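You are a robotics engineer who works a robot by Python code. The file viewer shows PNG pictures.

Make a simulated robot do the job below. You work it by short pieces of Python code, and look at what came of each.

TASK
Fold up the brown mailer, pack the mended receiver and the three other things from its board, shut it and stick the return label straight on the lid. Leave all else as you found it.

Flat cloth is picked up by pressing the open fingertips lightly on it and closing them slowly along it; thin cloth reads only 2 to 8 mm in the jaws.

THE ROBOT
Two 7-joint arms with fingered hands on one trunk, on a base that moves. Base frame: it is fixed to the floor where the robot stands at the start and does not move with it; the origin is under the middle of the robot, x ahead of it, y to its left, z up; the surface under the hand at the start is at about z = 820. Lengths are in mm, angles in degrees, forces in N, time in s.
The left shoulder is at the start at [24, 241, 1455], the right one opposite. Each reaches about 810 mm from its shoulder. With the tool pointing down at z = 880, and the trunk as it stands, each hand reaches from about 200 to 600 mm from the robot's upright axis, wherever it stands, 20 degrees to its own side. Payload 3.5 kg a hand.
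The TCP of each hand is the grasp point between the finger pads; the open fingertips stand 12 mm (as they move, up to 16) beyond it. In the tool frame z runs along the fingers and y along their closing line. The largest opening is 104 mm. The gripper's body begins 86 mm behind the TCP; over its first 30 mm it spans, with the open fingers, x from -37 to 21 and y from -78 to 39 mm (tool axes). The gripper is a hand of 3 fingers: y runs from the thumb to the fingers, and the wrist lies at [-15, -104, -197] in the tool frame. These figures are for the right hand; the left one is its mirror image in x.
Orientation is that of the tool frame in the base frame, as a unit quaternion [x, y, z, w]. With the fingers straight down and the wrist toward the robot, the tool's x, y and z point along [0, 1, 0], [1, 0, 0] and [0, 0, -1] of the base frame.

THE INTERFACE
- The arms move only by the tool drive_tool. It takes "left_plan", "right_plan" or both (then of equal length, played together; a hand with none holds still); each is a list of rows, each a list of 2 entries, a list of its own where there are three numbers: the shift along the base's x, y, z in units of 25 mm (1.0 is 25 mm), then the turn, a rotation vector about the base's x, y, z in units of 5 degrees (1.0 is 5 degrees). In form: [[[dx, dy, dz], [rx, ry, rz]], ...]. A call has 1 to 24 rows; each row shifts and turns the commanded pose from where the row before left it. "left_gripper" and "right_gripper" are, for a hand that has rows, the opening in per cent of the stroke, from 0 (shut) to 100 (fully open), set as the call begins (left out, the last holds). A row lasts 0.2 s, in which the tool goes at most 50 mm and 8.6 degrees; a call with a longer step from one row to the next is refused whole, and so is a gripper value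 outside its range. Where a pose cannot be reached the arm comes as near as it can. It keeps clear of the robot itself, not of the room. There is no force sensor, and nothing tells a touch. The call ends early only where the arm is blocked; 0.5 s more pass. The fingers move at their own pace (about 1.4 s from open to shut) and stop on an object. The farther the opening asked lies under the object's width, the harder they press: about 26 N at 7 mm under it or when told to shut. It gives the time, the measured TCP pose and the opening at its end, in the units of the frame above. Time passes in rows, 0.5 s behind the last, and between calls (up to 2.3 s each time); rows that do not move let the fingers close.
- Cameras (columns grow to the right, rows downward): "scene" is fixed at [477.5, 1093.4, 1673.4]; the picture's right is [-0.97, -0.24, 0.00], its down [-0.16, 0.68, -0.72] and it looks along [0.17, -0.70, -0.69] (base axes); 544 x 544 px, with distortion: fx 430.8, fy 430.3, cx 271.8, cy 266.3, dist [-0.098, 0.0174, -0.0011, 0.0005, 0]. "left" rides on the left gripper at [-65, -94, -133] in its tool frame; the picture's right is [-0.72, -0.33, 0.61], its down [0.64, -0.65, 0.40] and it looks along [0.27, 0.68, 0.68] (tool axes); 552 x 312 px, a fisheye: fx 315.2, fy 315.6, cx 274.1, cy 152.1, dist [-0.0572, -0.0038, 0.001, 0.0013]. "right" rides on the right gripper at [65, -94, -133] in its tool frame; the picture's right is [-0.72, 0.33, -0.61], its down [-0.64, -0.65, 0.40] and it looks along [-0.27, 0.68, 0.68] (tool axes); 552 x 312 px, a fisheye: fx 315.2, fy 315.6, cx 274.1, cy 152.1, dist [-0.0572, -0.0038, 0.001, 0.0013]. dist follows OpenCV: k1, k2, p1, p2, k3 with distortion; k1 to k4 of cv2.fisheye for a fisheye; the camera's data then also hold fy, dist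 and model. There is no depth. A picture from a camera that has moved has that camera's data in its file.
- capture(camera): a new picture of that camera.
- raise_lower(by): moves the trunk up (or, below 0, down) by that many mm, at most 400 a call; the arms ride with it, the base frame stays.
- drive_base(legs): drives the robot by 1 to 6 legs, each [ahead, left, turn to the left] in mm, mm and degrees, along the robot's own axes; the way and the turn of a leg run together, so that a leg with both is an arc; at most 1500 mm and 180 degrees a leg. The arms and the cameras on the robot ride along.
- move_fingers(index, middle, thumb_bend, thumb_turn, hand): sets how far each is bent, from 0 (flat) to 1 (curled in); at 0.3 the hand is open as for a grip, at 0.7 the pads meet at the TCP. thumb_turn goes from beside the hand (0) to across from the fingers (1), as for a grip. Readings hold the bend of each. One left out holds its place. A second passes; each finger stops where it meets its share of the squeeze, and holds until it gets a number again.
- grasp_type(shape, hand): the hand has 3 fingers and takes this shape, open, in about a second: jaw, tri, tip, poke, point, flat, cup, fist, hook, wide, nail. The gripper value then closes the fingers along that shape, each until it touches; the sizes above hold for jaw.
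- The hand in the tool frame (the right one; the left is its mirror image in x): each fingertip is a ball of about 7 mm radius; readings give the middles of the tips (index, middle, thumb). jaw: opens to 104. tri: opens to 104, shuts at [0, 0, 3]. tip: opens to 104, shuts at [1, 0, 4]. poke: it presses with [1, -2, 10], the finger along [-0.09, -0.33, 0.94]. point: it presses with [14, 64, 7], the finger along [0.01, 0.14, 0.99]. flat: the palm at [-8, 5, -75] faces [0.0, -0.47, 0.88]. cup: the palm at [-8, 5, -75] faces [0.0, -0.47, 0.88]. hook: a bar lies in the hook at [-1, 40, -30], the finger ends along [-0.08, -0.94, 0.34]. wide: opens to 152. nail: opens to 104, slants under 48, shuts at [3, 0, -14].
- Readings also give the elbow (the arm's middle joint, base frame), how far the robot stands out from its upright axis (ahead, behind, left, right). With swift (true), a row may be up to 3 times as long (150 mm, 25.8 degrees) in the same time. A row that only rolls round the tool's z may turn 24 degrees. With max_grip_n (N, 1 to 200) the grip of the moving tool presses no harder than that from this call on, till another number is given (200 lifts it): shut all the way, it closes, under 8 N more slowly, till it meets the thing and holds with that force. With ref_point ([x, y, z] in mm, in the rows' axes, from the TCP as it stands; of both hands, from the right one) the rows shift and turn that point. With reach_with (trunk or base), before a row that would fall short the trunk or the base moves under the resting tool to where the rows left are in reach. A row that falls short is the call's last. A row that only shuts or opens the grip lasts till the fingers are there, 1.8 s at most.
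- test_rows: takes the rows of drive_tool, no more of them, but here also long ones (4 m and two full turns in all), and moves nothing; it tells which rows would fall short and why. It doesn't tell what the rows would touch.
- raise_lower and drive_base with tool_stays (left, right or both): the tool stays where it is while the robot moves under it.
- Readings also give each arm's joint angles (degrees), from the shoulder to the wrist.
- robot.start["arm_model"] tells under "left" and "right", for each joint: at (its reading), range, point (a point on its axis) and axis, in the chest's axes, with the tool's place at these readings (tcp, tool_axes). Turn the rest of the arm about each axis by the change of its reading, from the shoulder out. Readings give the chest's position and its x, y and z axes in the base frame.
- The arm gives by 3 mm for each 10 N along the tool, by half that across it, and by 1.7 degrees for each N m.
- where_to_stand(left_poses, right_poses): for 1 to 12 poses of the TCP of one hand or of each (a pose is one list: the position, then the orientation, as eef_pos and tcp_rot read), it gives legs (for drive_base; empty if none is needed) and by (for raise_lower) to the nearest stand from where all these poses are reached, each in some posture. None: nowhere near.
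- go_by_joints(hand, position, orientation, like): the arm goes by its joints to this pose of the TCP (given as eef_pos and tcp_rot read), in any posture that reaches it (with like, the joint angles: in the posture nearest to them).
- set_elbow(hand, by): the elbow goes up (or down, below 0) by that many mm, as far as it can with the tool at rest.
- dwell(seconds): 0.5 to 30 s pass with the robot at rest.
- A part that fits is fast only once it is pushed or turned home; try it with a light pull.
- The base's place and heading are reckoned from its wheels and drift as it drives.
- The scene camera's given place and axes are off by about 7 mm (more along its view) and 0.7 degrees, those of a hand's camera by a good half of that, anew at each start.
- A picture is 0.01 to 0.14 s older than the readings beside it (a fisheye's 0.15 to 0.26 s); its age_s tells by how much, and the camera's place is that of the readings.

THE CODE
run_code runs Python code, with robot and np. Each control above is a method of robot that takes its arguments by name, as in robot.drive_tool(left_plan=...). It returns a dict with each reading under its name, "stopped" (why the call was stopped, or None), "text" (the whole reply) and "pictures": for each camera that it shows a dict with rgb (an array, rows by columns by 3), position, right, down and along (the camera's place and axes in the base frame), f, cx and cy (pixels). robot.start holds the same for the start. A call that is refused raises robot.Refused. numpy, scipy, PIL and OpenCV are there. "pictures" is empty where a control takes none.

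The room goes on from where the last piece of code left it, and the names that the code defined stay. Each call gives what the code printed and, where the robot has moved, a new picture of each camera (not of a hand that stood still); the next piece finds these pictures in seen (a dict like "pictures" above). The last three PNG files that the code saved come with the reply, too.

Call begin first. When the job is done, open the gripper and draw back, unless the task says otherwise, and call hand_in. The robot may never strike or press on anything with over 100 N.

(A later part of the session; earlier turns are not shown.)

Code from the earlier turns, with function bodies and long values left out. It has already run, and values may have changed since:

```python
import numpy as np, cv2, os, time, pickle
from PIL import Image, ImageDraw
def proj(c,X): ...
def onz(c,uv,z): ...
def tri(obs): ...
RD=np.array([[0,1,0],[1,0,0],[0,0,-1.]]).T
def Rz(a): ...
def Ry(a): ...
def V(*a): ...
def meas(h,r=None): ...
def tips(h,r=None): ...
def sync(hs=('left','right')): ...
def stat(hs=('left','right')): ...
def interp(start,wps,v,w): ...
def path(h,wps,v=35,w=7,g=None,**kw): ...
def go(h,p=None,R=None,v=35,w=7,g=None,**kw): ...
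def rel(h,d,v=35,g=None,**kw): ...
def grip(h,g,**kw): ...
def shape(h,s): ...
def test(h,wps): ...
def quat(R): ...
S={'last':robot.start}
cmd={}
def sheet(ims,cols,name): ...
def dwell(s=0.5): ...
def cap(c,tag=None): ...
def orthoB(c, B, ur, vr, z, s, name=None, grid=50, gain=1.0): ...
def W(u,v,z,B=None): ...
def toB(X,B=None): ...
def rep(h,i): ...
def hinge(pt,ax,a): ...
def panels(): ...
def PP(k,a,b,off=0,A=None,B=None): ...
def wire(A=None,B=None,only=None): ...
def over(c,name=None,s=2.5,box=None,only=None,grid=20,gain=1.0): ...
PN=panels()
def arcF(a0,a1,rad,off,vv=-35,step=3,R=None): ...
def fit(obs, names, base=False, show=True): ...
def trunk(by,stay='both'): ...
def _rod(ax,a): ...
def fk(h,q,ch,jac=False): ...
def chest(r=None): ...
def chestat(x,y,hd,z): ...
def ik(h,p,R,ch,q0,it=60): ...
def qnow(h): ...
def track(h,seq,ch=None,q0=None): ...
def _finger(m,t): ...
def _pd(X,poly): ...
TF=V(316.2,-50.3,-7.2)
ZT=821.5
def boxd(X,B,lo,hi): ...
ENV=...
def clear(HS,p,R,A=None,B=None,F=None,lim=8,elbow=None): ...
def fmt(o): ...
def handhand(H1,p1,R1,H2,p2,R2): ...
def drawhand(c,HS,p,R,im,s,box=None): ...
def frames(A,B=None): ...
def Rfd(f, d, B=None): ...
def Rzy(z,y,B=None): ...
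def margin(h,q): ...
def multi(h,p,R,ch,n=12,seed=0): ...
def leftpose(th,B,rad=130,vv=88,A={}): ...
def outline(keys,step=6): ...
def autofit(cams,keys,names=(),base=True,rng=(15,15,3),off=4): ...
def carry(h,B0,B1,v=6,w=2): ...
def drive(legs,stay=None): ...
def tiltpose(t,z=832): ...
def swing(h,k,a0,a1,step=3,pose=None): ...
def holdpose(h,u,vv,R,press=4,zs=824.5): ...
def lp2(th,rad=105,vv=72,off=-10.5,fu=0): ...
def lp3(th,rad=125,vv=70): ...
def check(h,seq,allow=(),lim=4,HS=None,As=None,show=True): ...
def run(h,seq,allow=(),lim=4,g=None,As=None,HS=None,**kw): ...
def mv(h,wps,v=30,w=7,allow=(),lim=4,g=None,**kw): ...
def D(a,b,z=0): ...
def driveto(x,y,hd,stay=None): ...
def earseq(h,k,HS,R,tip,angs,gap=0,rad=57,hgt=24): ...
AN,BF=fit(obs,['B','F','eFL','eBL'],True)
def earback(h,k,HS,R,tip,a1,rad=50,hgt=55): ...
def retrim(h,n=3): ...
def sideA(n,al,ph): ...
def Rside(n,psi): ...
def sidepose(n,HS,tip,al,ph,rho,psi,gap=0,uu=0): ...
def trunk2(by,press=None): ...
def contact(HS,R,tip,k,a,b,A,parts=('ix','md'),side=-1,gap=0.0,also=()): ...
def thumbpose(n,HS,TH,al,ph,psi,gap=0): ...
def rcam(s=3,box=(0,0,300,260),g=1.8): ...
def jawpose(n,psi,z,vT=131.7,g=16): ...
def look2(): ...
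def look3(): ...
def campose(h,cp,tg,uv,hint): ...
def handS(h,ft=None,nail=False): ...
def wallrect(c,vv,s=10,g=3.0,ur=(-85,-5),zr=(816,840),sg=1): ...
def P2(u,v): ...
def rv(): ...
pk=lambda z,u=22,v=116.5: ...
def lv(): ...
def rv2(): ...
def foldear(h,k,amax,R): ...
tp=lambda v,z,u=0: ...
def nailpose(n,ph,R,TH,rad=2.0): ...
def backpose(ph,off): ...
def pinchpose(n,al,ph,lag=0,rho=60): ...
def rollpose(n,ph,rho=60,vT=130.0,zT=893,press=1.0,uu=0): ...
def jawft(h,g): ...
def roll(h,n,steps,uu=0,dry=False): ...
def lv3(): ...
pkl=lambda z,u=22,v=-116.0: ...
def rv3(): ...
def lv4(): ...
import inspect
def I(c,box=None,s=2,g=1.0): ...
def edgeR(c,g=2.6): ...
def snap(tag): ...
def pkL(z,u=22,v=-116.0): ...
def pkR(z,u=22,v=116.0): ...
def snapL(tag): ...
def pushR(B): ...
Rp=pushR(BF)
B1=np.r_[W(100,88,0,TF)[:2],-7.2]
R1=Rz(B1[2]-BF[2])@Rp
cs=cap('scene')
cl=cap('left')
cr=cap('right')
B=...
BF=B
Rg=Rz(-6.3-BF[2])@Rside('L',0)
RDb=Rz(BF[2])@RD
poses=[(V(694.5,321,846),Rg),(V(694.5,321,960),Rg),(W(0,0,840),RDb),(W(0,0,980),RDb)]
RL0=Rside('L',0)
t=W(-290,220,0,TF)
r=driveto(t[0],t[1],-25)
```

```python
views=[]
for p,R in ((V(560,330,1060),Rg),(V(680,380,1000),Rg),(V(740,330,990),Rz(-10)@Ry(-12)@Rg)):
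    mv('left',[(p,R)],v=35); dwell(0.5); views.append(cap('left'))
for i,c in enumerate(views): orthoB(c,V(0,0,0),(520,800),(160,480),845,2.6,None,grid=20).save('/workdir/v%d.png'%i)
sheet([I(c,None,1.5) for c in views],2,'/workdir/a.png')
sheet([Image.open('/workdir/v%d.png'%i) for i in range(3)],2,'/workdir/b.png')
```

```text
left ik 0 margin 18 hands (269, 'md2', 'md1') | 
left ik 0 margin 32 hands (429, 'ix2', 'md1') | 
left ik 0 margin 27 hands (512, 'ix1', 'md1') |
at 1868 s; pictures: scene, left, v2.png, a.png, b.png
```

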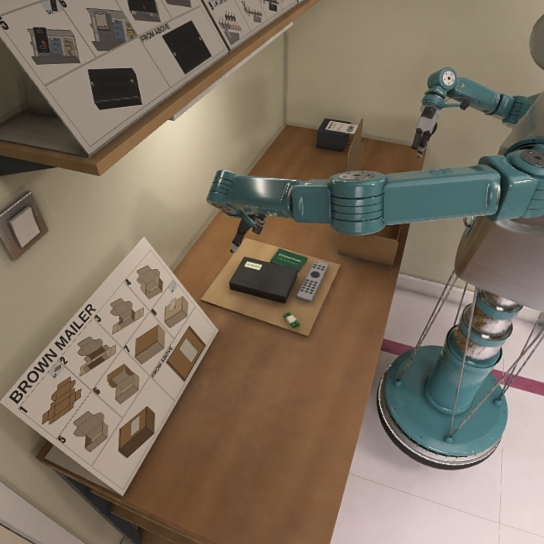

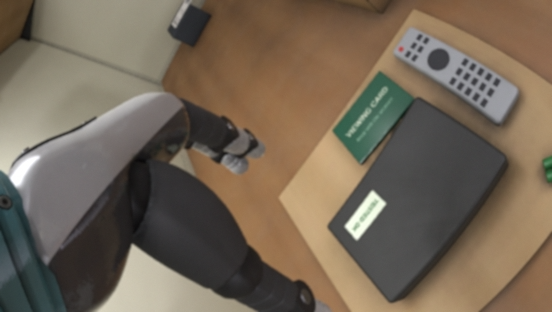

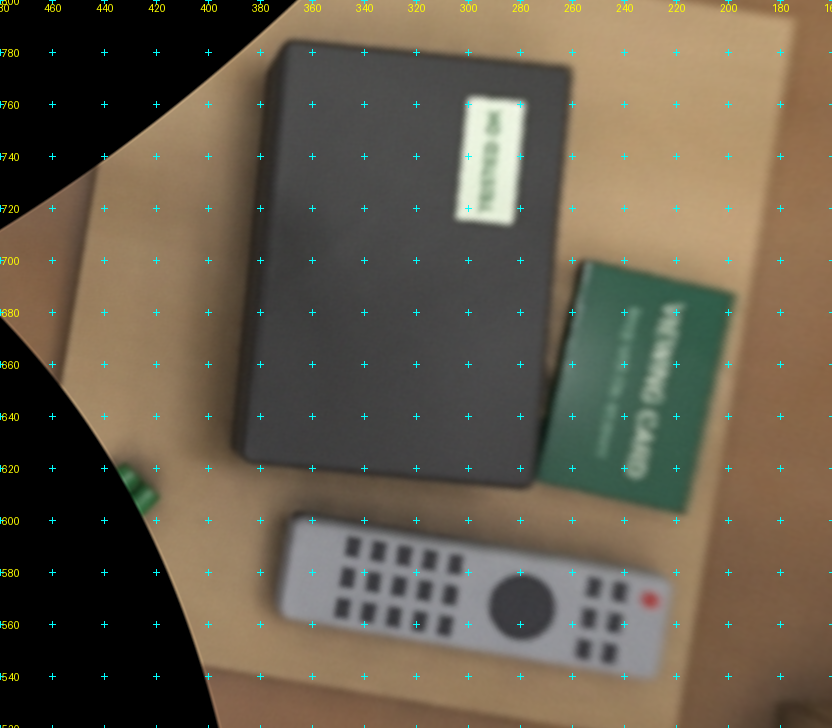

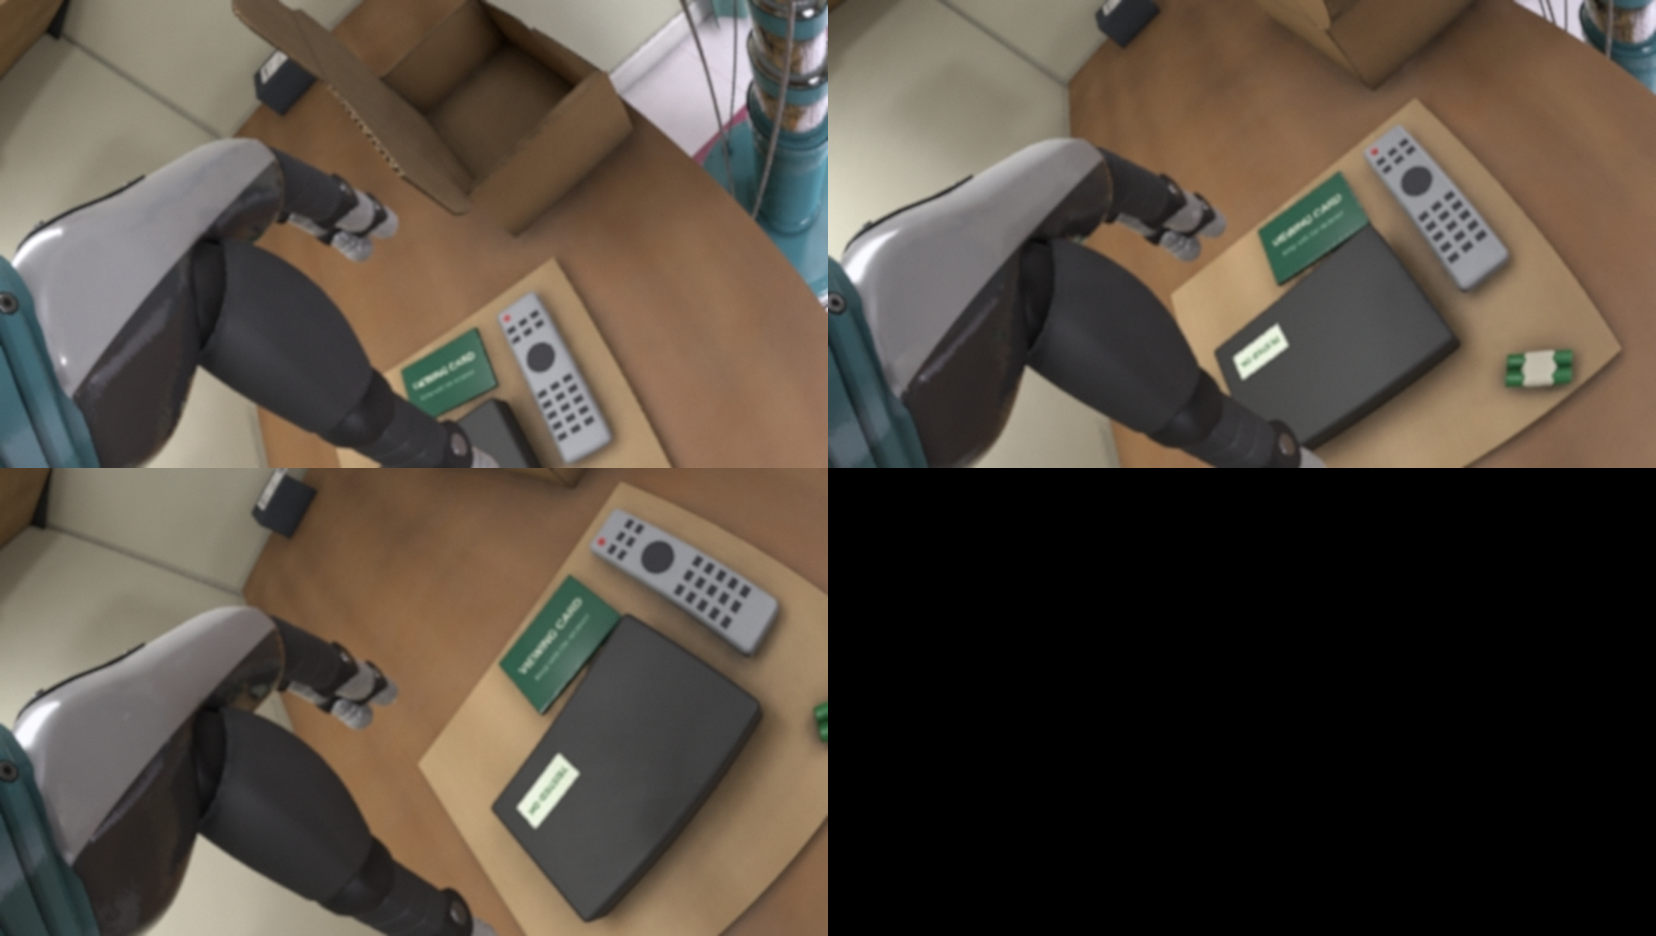

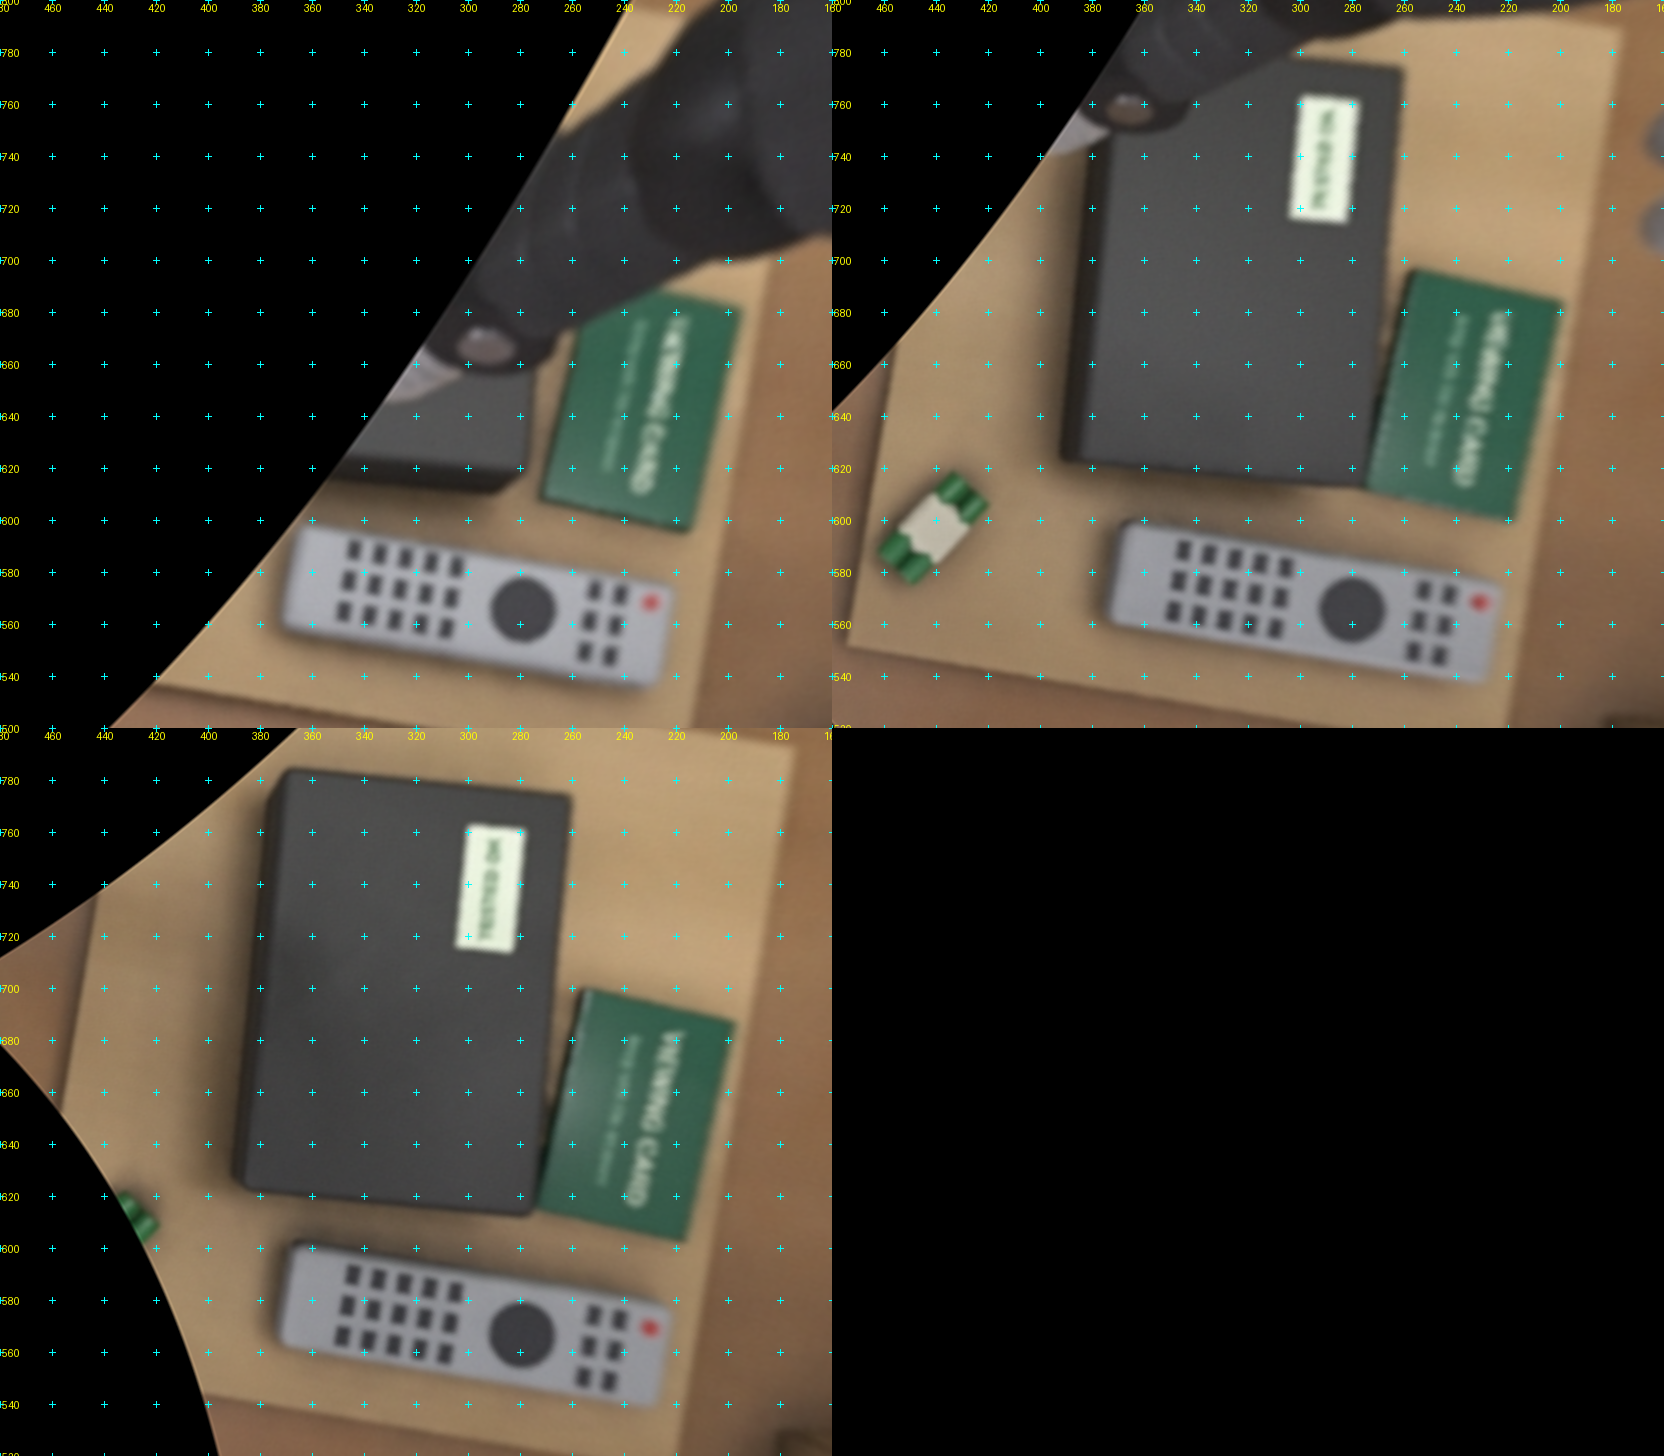

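```python
def T3(*o): return tri([(views[i],proj(views[i],(x,y,845))[0]) for i,x,y in o])
print('recv NR',T3((0,619,277.5),(1,612.5,274),(2,612,276)))
print('card',T3((0,595,215),(1,599.5,217.5),(2,602.5,216)),T3((0,682,194),(1,684.5,199),(2,688,197)))
print('remote dial',T3((0,565.5,278.7),(1,565.7,280.2),(2,566.7,279.3)))
for z in (857,859,861):
    P=np.array([onz(views[2],proj(views[2],(x,y,845)),z)[0] for x,y in ((784.5,369.5),(775,259.5),(612,276),(623,386.5))]); print(z,P.mean(0),np.linalg.norm(P-np.roll(P,1,0),axis=1),np.degrees(np.arctan2(*(P[0]+P[1]-P[2]-P[3])[1::-1])))
P=np.array([onz(views[1],proj(views[1],(x,y,845)),859)[0] for x,y in ((775,260),(612.5,274),(622.5,384.5))]);print(P,(P[0]+P[2])/2)
print('batt',onz(views[1],proj(views[1],(597,441.3,845)),838))
over(views[0],'/workdir/a.png',4,box=(140,0,440,180),gain=1.5)
cr=cap('right'); over(cr,'/workdir/b.png',4,box=(140,40,440,300),gain=1.7)
```

```text
recv NR (array([613.9, 283.4, 858. ]), [0.6, 1.2, 0.9])
card (array([598.9, 206.2, 832.3]), [0.9, 0.3, 0.9]) (array([688.5, 185.3, 831.7]), [0.4, 1.0, 0.6])
remote dial (array([565.6, 278. , 842.6]), [0.4, 0.6, 0.2])
857 [697.2 328.2 857. ] [155.  105.4 156.4 106. ] -5.894092795261682
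859 [697.  329.1 859. ] [153.8 104.5 155.1 105.1] -5.894092795261698
861 [696.8 330.  861. ] [152.5 103.7 153.9 104.3] -5.894092795261711
[[767.3 270.6 859. ]
 [612.7 283.9 859. ]
 [622.3 389.  859. ]] [694.8 329.8 859. ]
batt [[596.5 440.4 838. ]]
at 1868 s; pictures: a.png, b.png
```

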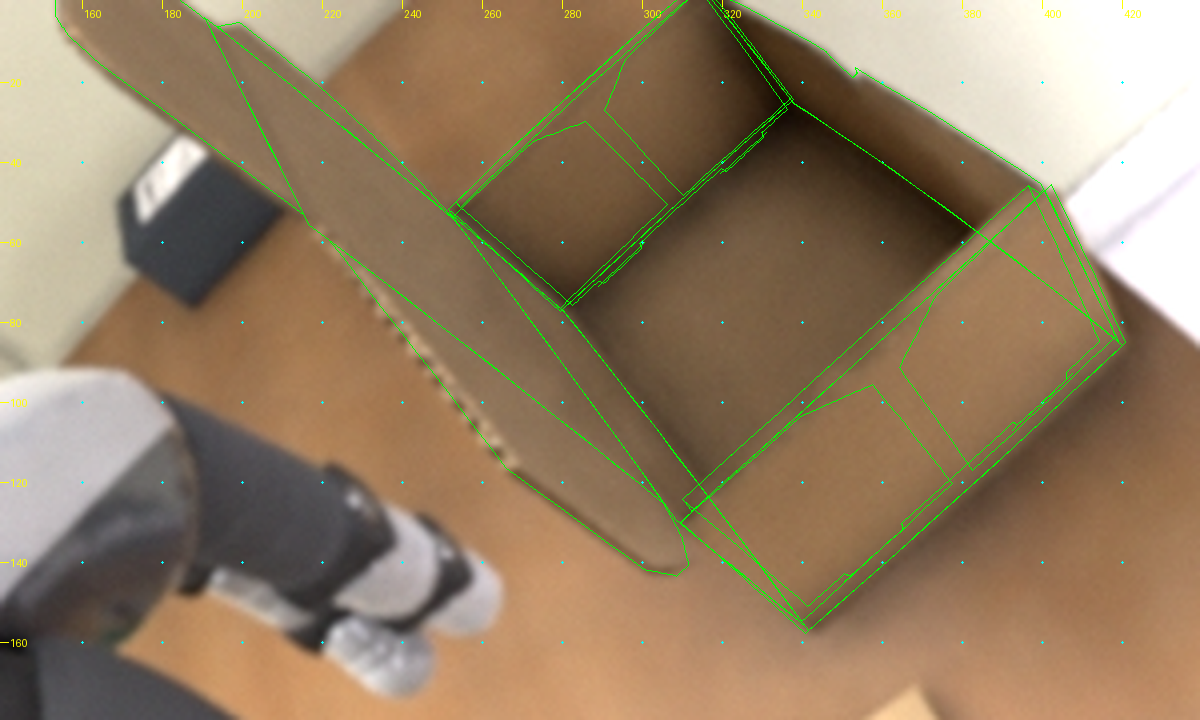

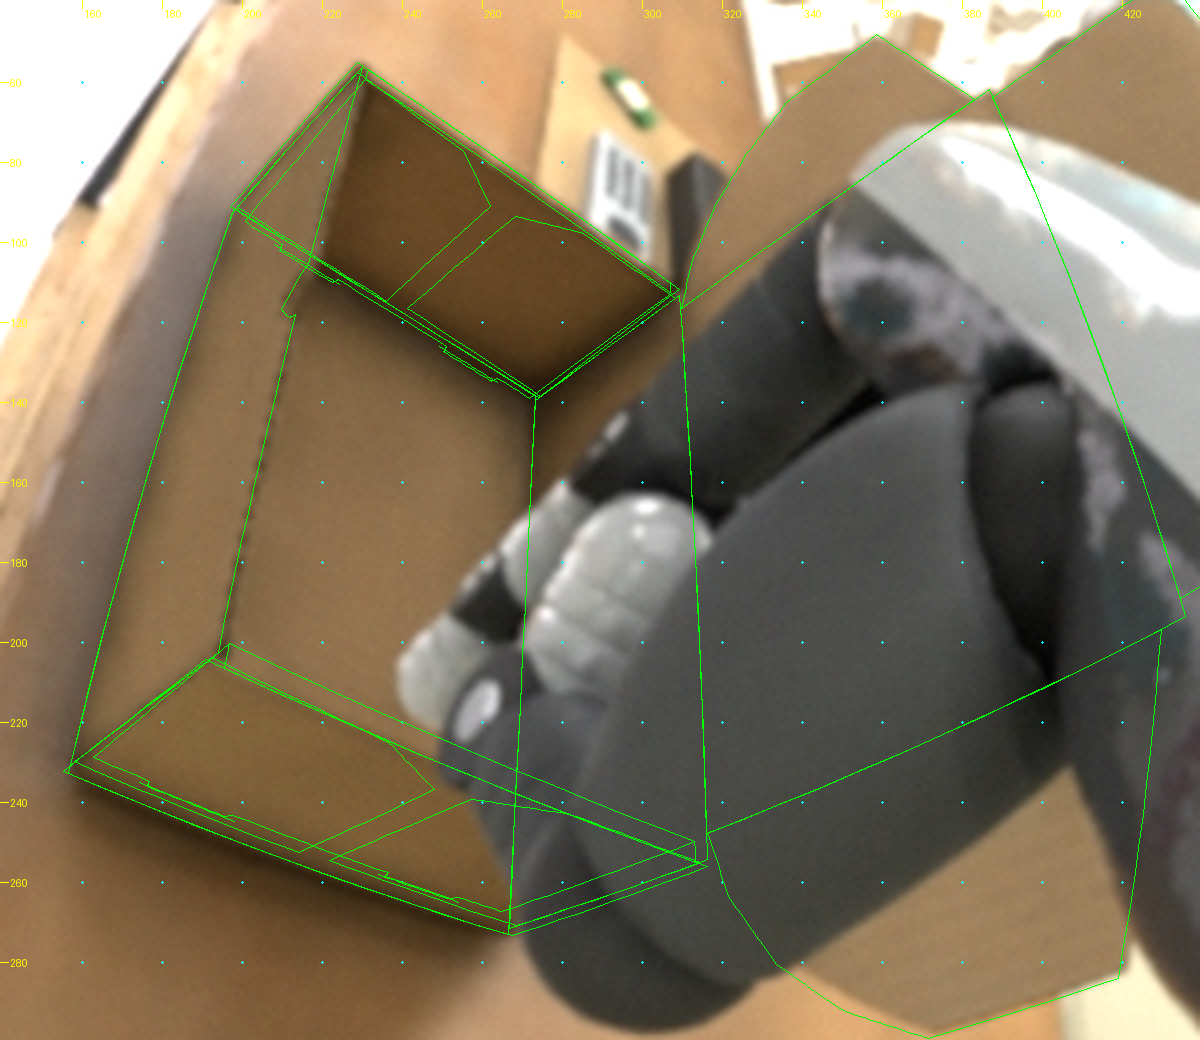

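```python
A,B=fit([(cr,(230,56),'F',-168,121),(cr,(158,235),'base',-81,-123.5),(cr,(194,207),'F',-168,-121),(views[0],(341.5,155.5),'base',81,123.5),(views[0],(421,85),'base',-81,123.5),(views[0],(401,47),'F',-168,121)],[],True); BF=B
ENV['recv']=(V(696,329,-5.7),(-78,-53,830),(78,53,859)); ENV['remote']=(V(568.5,295,-9.5),(-21,-75,830),(21,75,845)); ENV['board']=(V(504,208,-8.8),(0,0,ZT),(298,269,830))
Rg=Rz(-5.7-BF[2])@Rside('L',0); RDb=Rz(BF[2])@RD
mv('left',[(V(696,329,960),Rg)],v=30)
shape('left','wide'); FW={}
for g in (100,85,75,68):
    r=grip('left',g); FW[g]=np.array(r['left_fingertips']); print(g,r['left_grip_width'],FW[g].tolist())
    HS=handS('left'); print('  y extents',(HS[1][:,1]+HS[2]).max().round(),[(HS[1][i,1]-HS[2][i]).round() for i in [np.argmin([c[1]-rr if n.startswith('th') else 0 for n,c,rr in zip(*HS)])]])
grip('left',88)
wps=[(V(696,329,846),Rg),(V(696,329,975),Rg),(V(540,340,985),Rg),(W(-15,250,985),Rg),(W(-25,130,985),Rz(35)@Rg),(W(-15,30,985),RDb),(W(0,0,985),RDb),(W(0,0,840),RDb)]
print(test('left',wps))
seq=interp(cmd['left'],wps,35,7); o=track('left',seq)
for (p,R),(q,e,P) in list(zip(seq,o))[::4]: print(toB(p),q.round(),round(e),toB(P[3]).round())
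```

```text
{} [429.3  38.8  -4.3] res [0.9 1.5 2.2 1.9 1.2 3.2]
left ik 0 margin 26 hands (493, 'ix1', 'md1') | 
100 151.3 [[-6.2, 82.3, -14.4], [10.1, 83.3, -13.5], [0.5, -83.3, -14.3]]
  y extents 93.0 [np.float64(-90.0)]
85 128.4 [[-6.0, 71.4, -4.4], [11.0, 72.1, -4.0], [-0.9, -70.7, -6.0]]
  y extents 83.0 [np.float64(-78.0)]
75 113.3 [[-5.9, 63.0, 0.1], [11.1, 63.7, 0.5], [0.0, -64.2, -0.9]]
  y extents 75.0 [np.float64(-71.0)]
68 103.9 [[-6.1, 57.9, 3.3], [10.6, 59.4, 3.8], [0.1, -58.4, 1.9]]
  y extents 70.0 [np.float64(-65.0)]
every row is in reach
left fingertips at the last pose, as now bent (base frame): [[499.0, 27.0, 844.0], [502.0, 44.0, 846.0], [353.0, 44.0, 847.0]]
[244.4 309.2 931.5] [  85.   52. -106.   54.  140.  -60.  -89.] 0 [  11.  481. 1231.]
[244.4 309.2 878.2] [ 70.  47. -88.  44. 130. -63. -92.] 0 [   8.  461. 1182.]
[213.1 309.1 977. ] [ 77.  62. -83.  73. 121. -64. -72.] 0 [ -19.  527. 1227.]
[ 88.  308.6 985. ] [ 72.  82. -83. 110. 113. -52. -56.] 0 [ -93.  598. 1250.]
[-15. 250. 985.] [ 69.  84. -85. 135.  90. -43. -27.] 0 [-103.  604. 1251.]
[-23. 154. 985.] [ 63.  63. -81. 142.  43. -61.  43.] 12 [ -34.  533. 1192.]
[-21.7  96.7 985. ] [ 62.  40. -81. 140.  28. -92.  75.] 0 [   4.  431. 1144.]
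[-17.2  52.2 985. ] [  68.   22.  -86.  129.   29. -111.  101.] 0 [  17.  333. 1144.]
[  0.   0. 956.] [  80.    9. -100.  110.   41. -104.  121.] 0 [  24.  261. 1193.]
[  0.   0. 840.] [  69.    6. -109.   96.   29.  -92.  123.] 0 [  -2.  257. 1134.]
at 1876 s; pictures: scene, left
```

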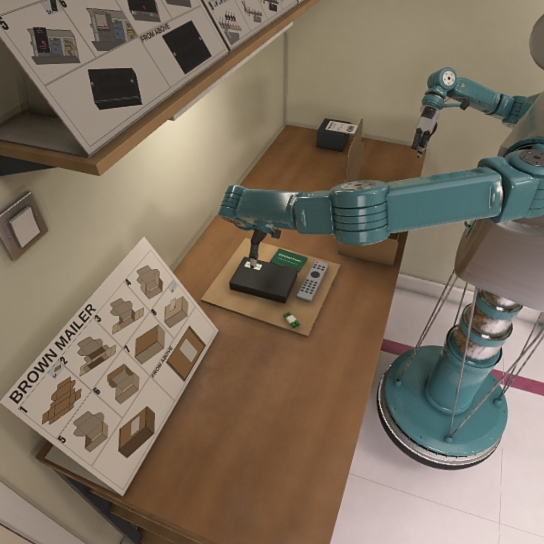

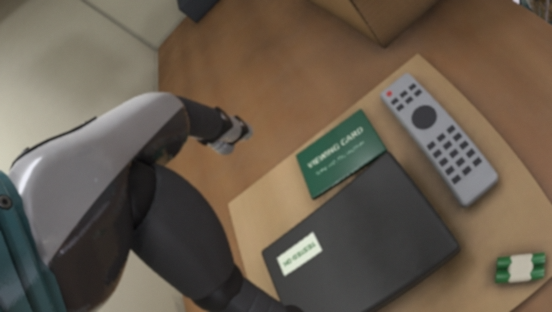

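```python
pg=V(695,329,846)
mv('left',[(pg+V(0,0,30),Rg)],v=20); retrim('left')
c0=cap('left')
go('left',cmd['left'][0]+V(0,0,-30),v=10); stat('left'); print(tips('left'))
c1=cap('left')
grip('left',74,max_grip_n=200); grip('left',58); stat('left'); print(tips('left'))
rel('left',(0,0,25),v=6); stat('left')
c2=cap('left'); cs=cap('scene')
sheet([I(c0,None,1.5),I(c1,None,1.5),I(c2,None,1.5),I(cs,(190,200,370,330),3.6)],2,'/workdir/a.png')
```

```text
left ik 0 margin 25 hands (486, 'ix2', 'md1') | 
trim [-3.2 -2.4  0.2]
left p [690.7 327.5 850.9] err [-1.1  0.9  0.7] a 0.5 w 133.9 wide q [70, 44, -97, 39, 140, -60, -99] elb [473, 482, 1173]
[[677.4 255.8 857.9]
 [693.9 253.2 857.4]
 [698.4 402.1 857.6]]
left p [691.7 329.  852.1] err [-0.1  2.4  1.9] a 0.5 w 97.7 wide q [71, 44, -97, 39, 140, -60, -98] elb [475, 482, 1175]
[[679.3 269.7 850.5]
 [696.5 269.7 848. ]
 [697.7 390.2 851. ]]
left p [694.4 329.  874.5] err [ 2.6  2.4 -0.7] a 0.5 w 103.4 wide q [74, 47, -97, 45, 138, -60, -94] elb [474, 498, 1190]
at 1885 s; pictures: scene, left, a.png
```

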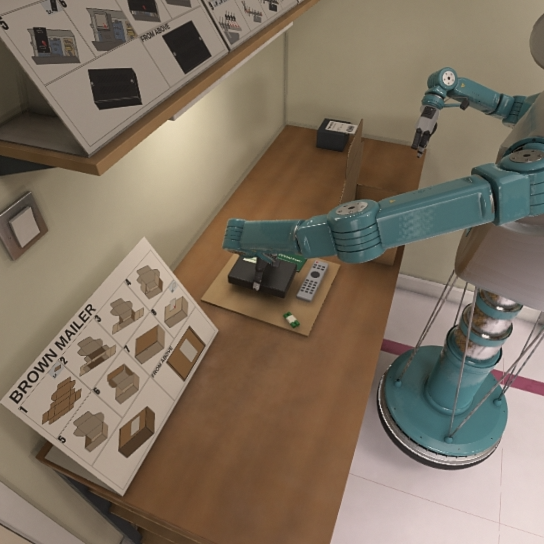

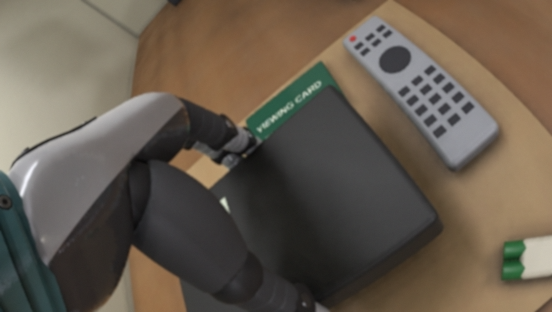

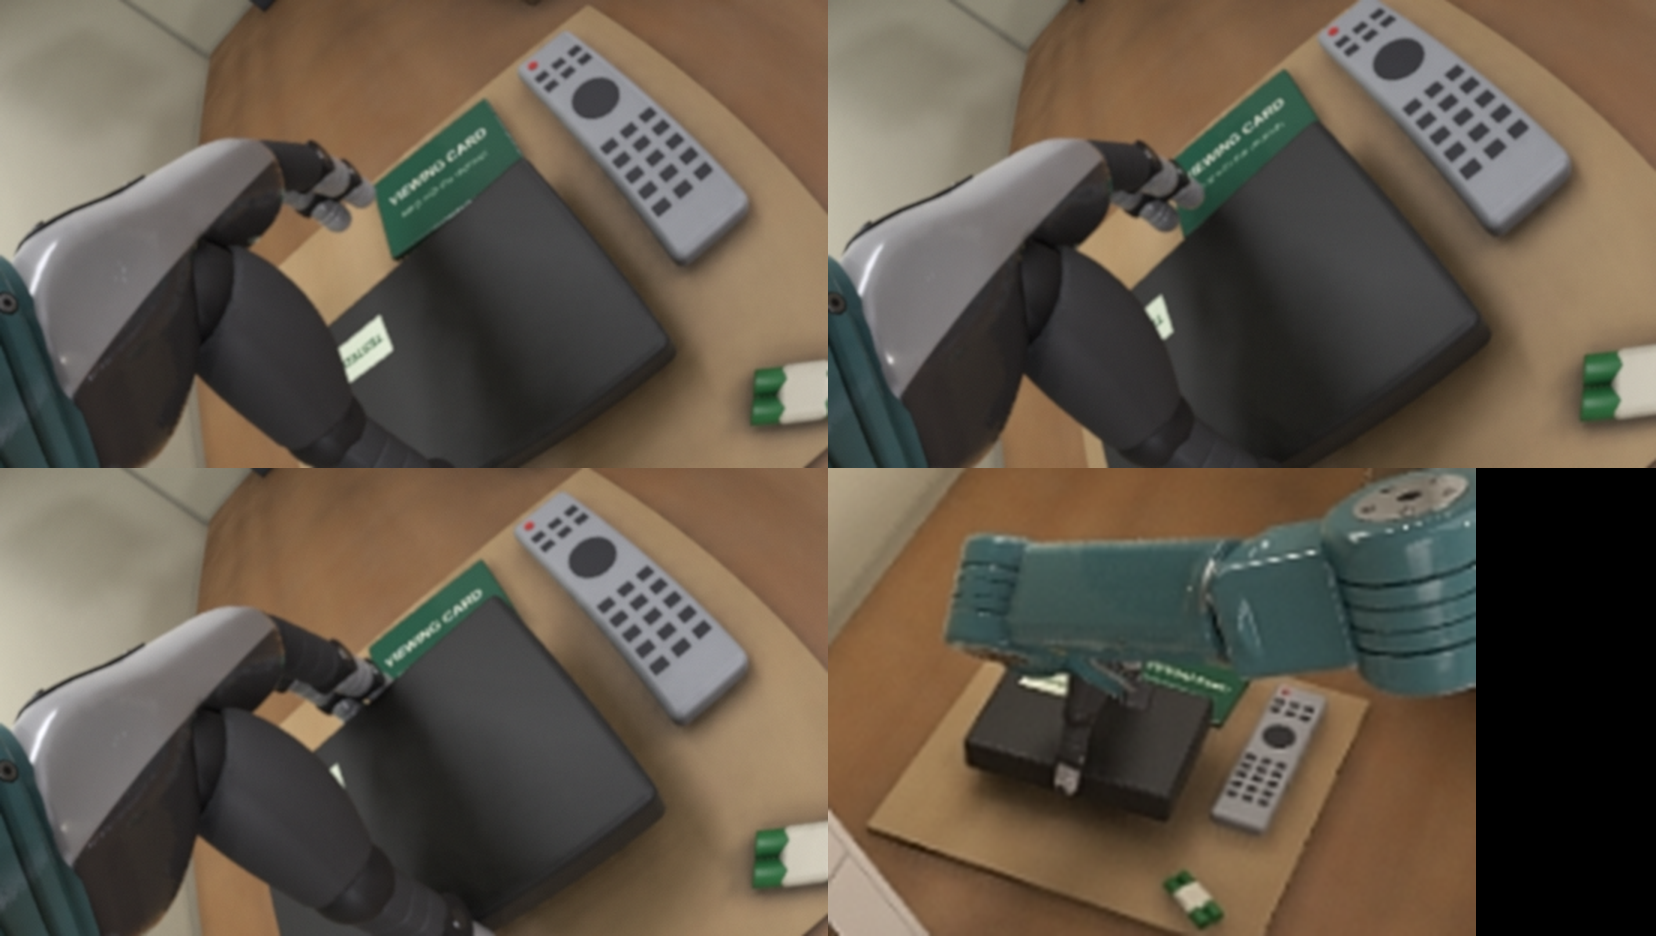

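```python
wps=[(V(694,329,930),Rg),(V(540,340,962),Rg),(W(-20,250,962),Rg),(W(-25,70,962),Rz(20)@Rg),(W(-24,0,962),RDb)]
print(test('left',wps))
seq=interp(cmd['left'],wps,16,4); o=track('left',seq); print(max(x[1] for x in o),max(x[0][3] for x in o))
# receiver clearance
cs_=np.array([[x,y,z] for x in np.linspace(-80,82,9) for y in (-53,0,53) for z in (-8,22)]); F=frames(AN); w=99
for p,R in seq:
    X=p+cs_@R.T
    for k,v in PN.items():
        Y=(X-F[k][:3,3])@F[k][:3,:3]; w=min(w,_pd(Y,v[3]).min())
print('recv clear',w)
if w>8:
    run('left',seq,allow=('recv',)); dwell(0.5); stat('left')
cl=cap('left'); cr=cap('right'); over(cr,'/workdir/a.png',2.5,gain=1.5); over(cl,'/workdir/b.png',2.5,gain=1.5)
```

```text
every row is in reach
left fingertips at the last pose, as now bent (base frame): [[465.0, 32.0, 959.0], [464.0, 49.0, 958.0], [344.0, 48.0, 961.0]]
0.04271292062984578 136.1251638141793
recv clear 9.711423733482508
left ik 0 margin 2 hands (55, 'cam', 'ix1') | 
left p [406.4  42.6 961.2] err [ 1.1  2.  -0.8] a 0.2 w 103.8 wide q [67, 8, -89, 113, 29, -115, 113] elb [451, 303, 1134]
at 1897 s; pictures: scene, left, a.png, b.png
```

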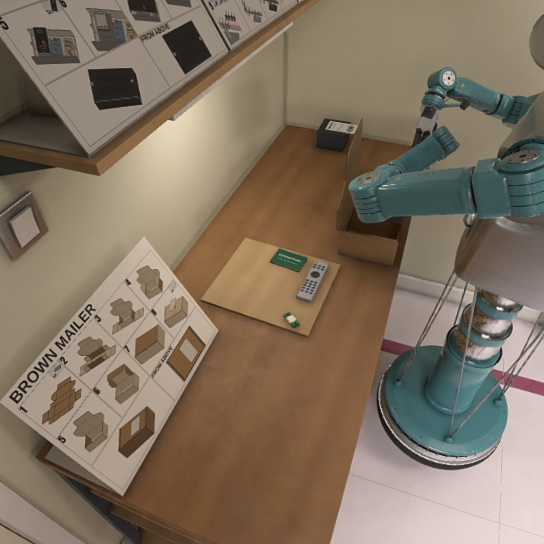

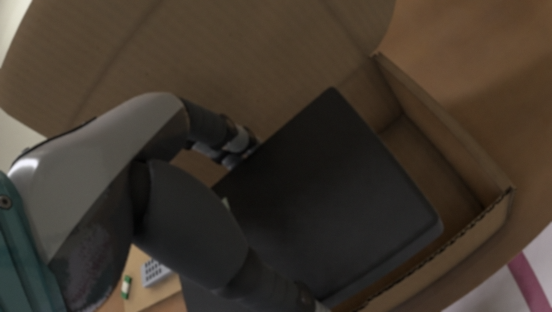

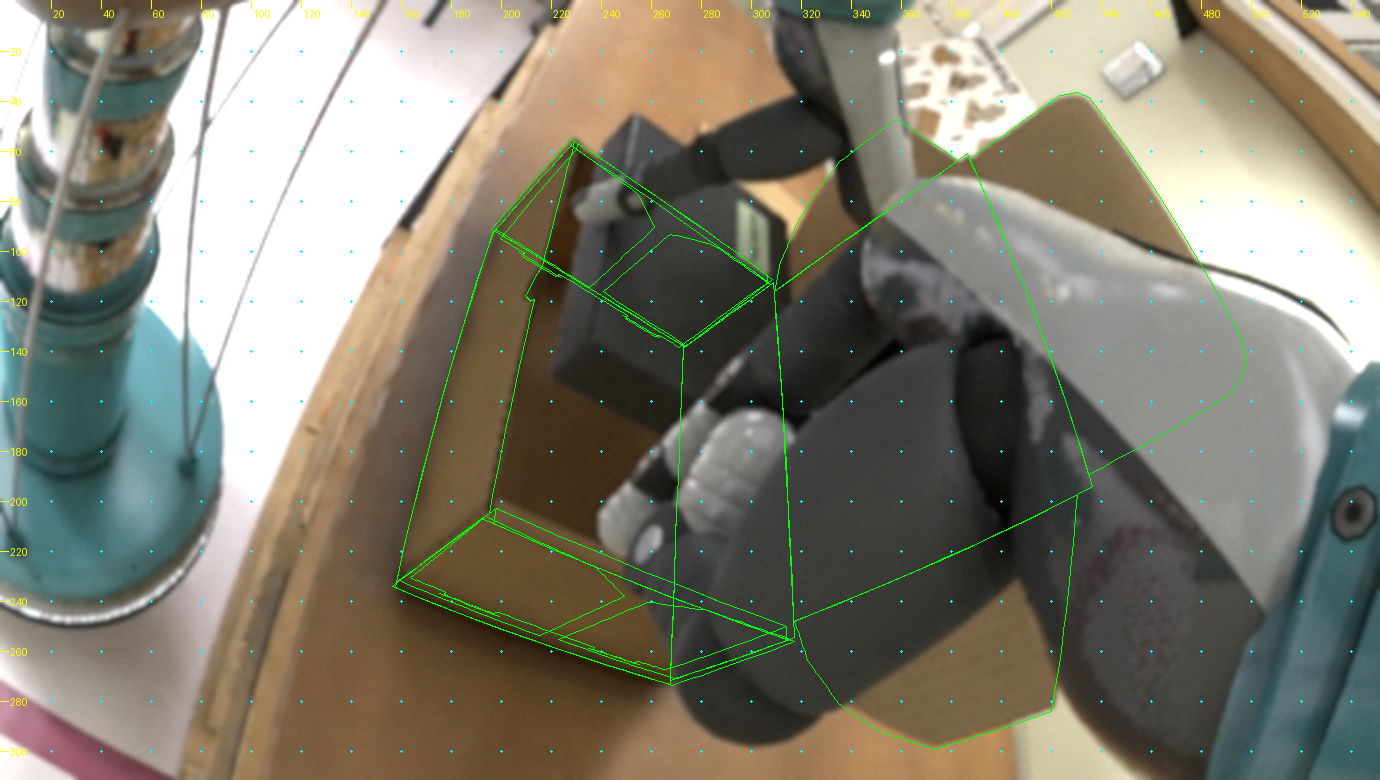

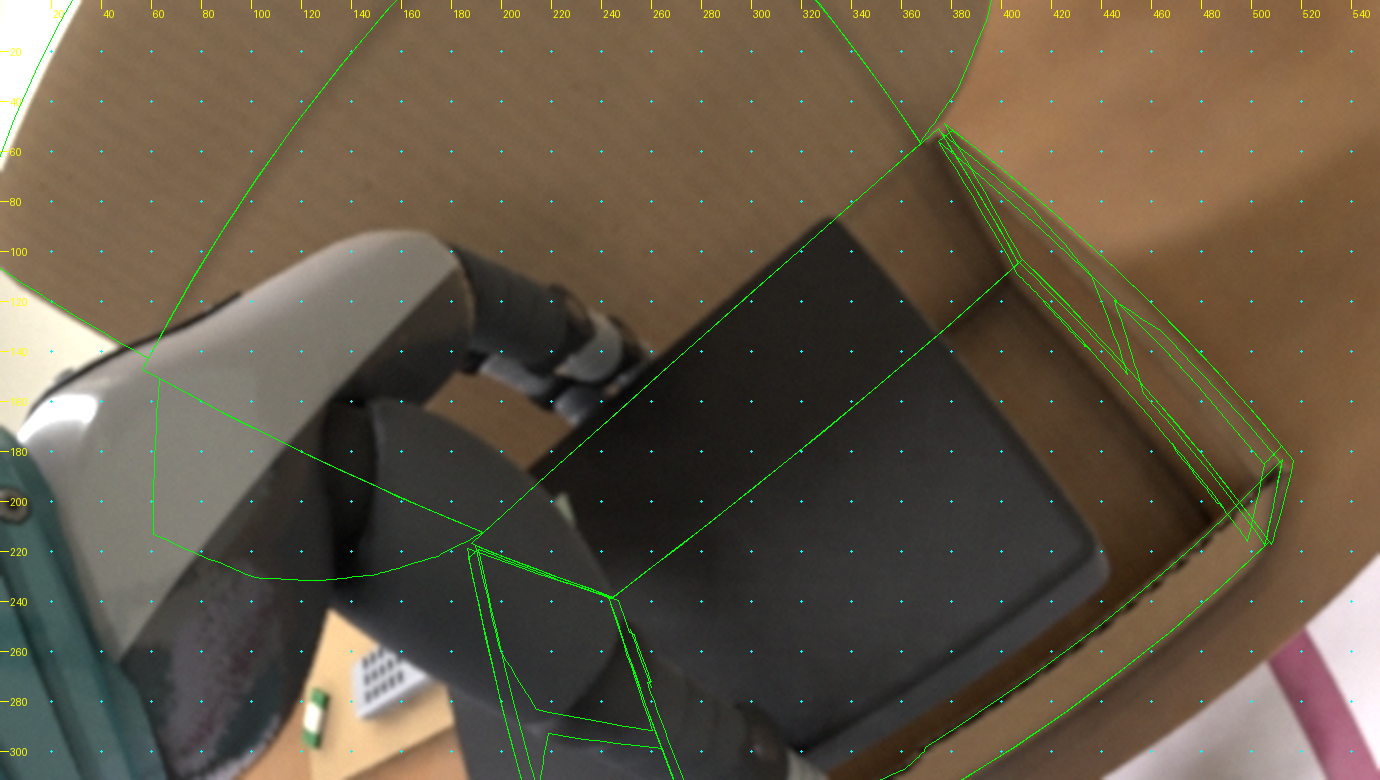

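```python
P=toB(onz(cl,[(332,84),(439,216),(322,300)],968)); print(P, toB(meas('left')[0]), toB(tips('left')))
print('yaw of end',np.degrees(np.arctan2(*(P[0]-P[1])[1::-1])))
print(S['last']['left_fingertips'])
print(check('left',interp(cmd['left'],[(W(-2,0,950),RDb),(W(-2,0,846),RDb)],10,5),allow=('recv',)))
print(test('left',[(W(-2,0,950),RDb),(W(-2,0,846),RDb)]))
```

```text
[[ 23.8 -71.7 968. ]
 [-78.  -71.7 968. ]
 [-78.8  -8.2 968. ]] [-23.1   2.1 961.2] [[ 36.5  -4.  957.7]
 [ 34.7  12.9 957.7]
 [-85.    2.5 959.9]]
yaw of end -0.0018435105920316405
[[-6.0, 59.6, 3.7], [10.9, 57.8, 3.6], [0.4, -61.9, 1.1]]
left ik 0 margin 3 hands (49, 'cam', 'ix1') | th3/F:8 th2/F:11 ix3/base:11 md3/base:11
True
every row is in reach
left fingertips at the last pose, as now bent (base frame): [[488.0, 30.0, 843.0], [488.0, 47.0, 842.0], [367.0, 45.0, 845.0]]
at 1897 s; pictures: scene
```

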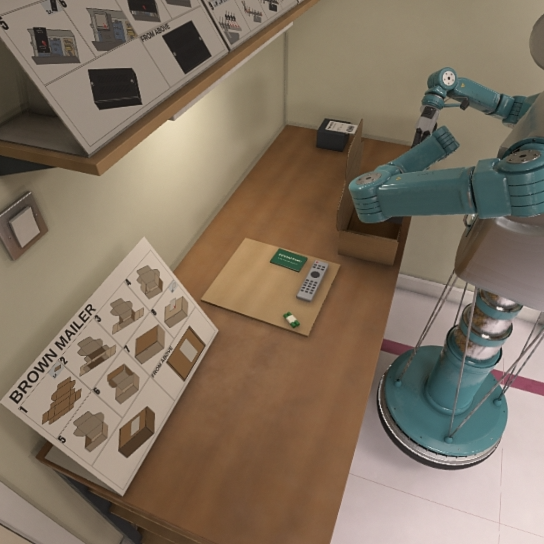

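```python
path('left',[(W(-1.5,-3,950),RDb),(W(-1.5,-3,900),RDb)],v=10); stat('left'); print(toB(meas('left')[0]))
go('left',W(-1.5,-3,855),v=8); stat('left'); print(toB(meas('left')[0]))
for z in (849,846,844):
    go('left',W(-1.5,-3,z),v=3); print(z,toB(meas('left')[0]))
cl=cap('left'); cr=cap('right'); over(cr,'/workdir/a.png',4,box=(140,40,440,300),gain=1.7); over(cl,'/workdir/b.png',2.5,gain=1.5)
```

```text
left p [429.9  37.9 901. ] err [2.4 2.  1. ] a 0.2 w 104.1 wide q [66, 9, -97, 104, 27, -103, 114] elb [448, 308, 1130]
[  0.7  -0.9 901. ]
left p [429.1  36.9 853.3] err [ 1.6  1.  -1.7] a 0.2 w 104.1 wide q [62, 8, -100, 97, 22, -98, 115] elb [437, 310, 1107]
[ -0.   -1.9 853.3]
849 [  0.1  -2.4 847.6]
846 [  0.2  -3.6 848.1]
844 [  0.1  -3.7 847.8]
at 1903 s; pictures: scene, left, a.png, b.png
```

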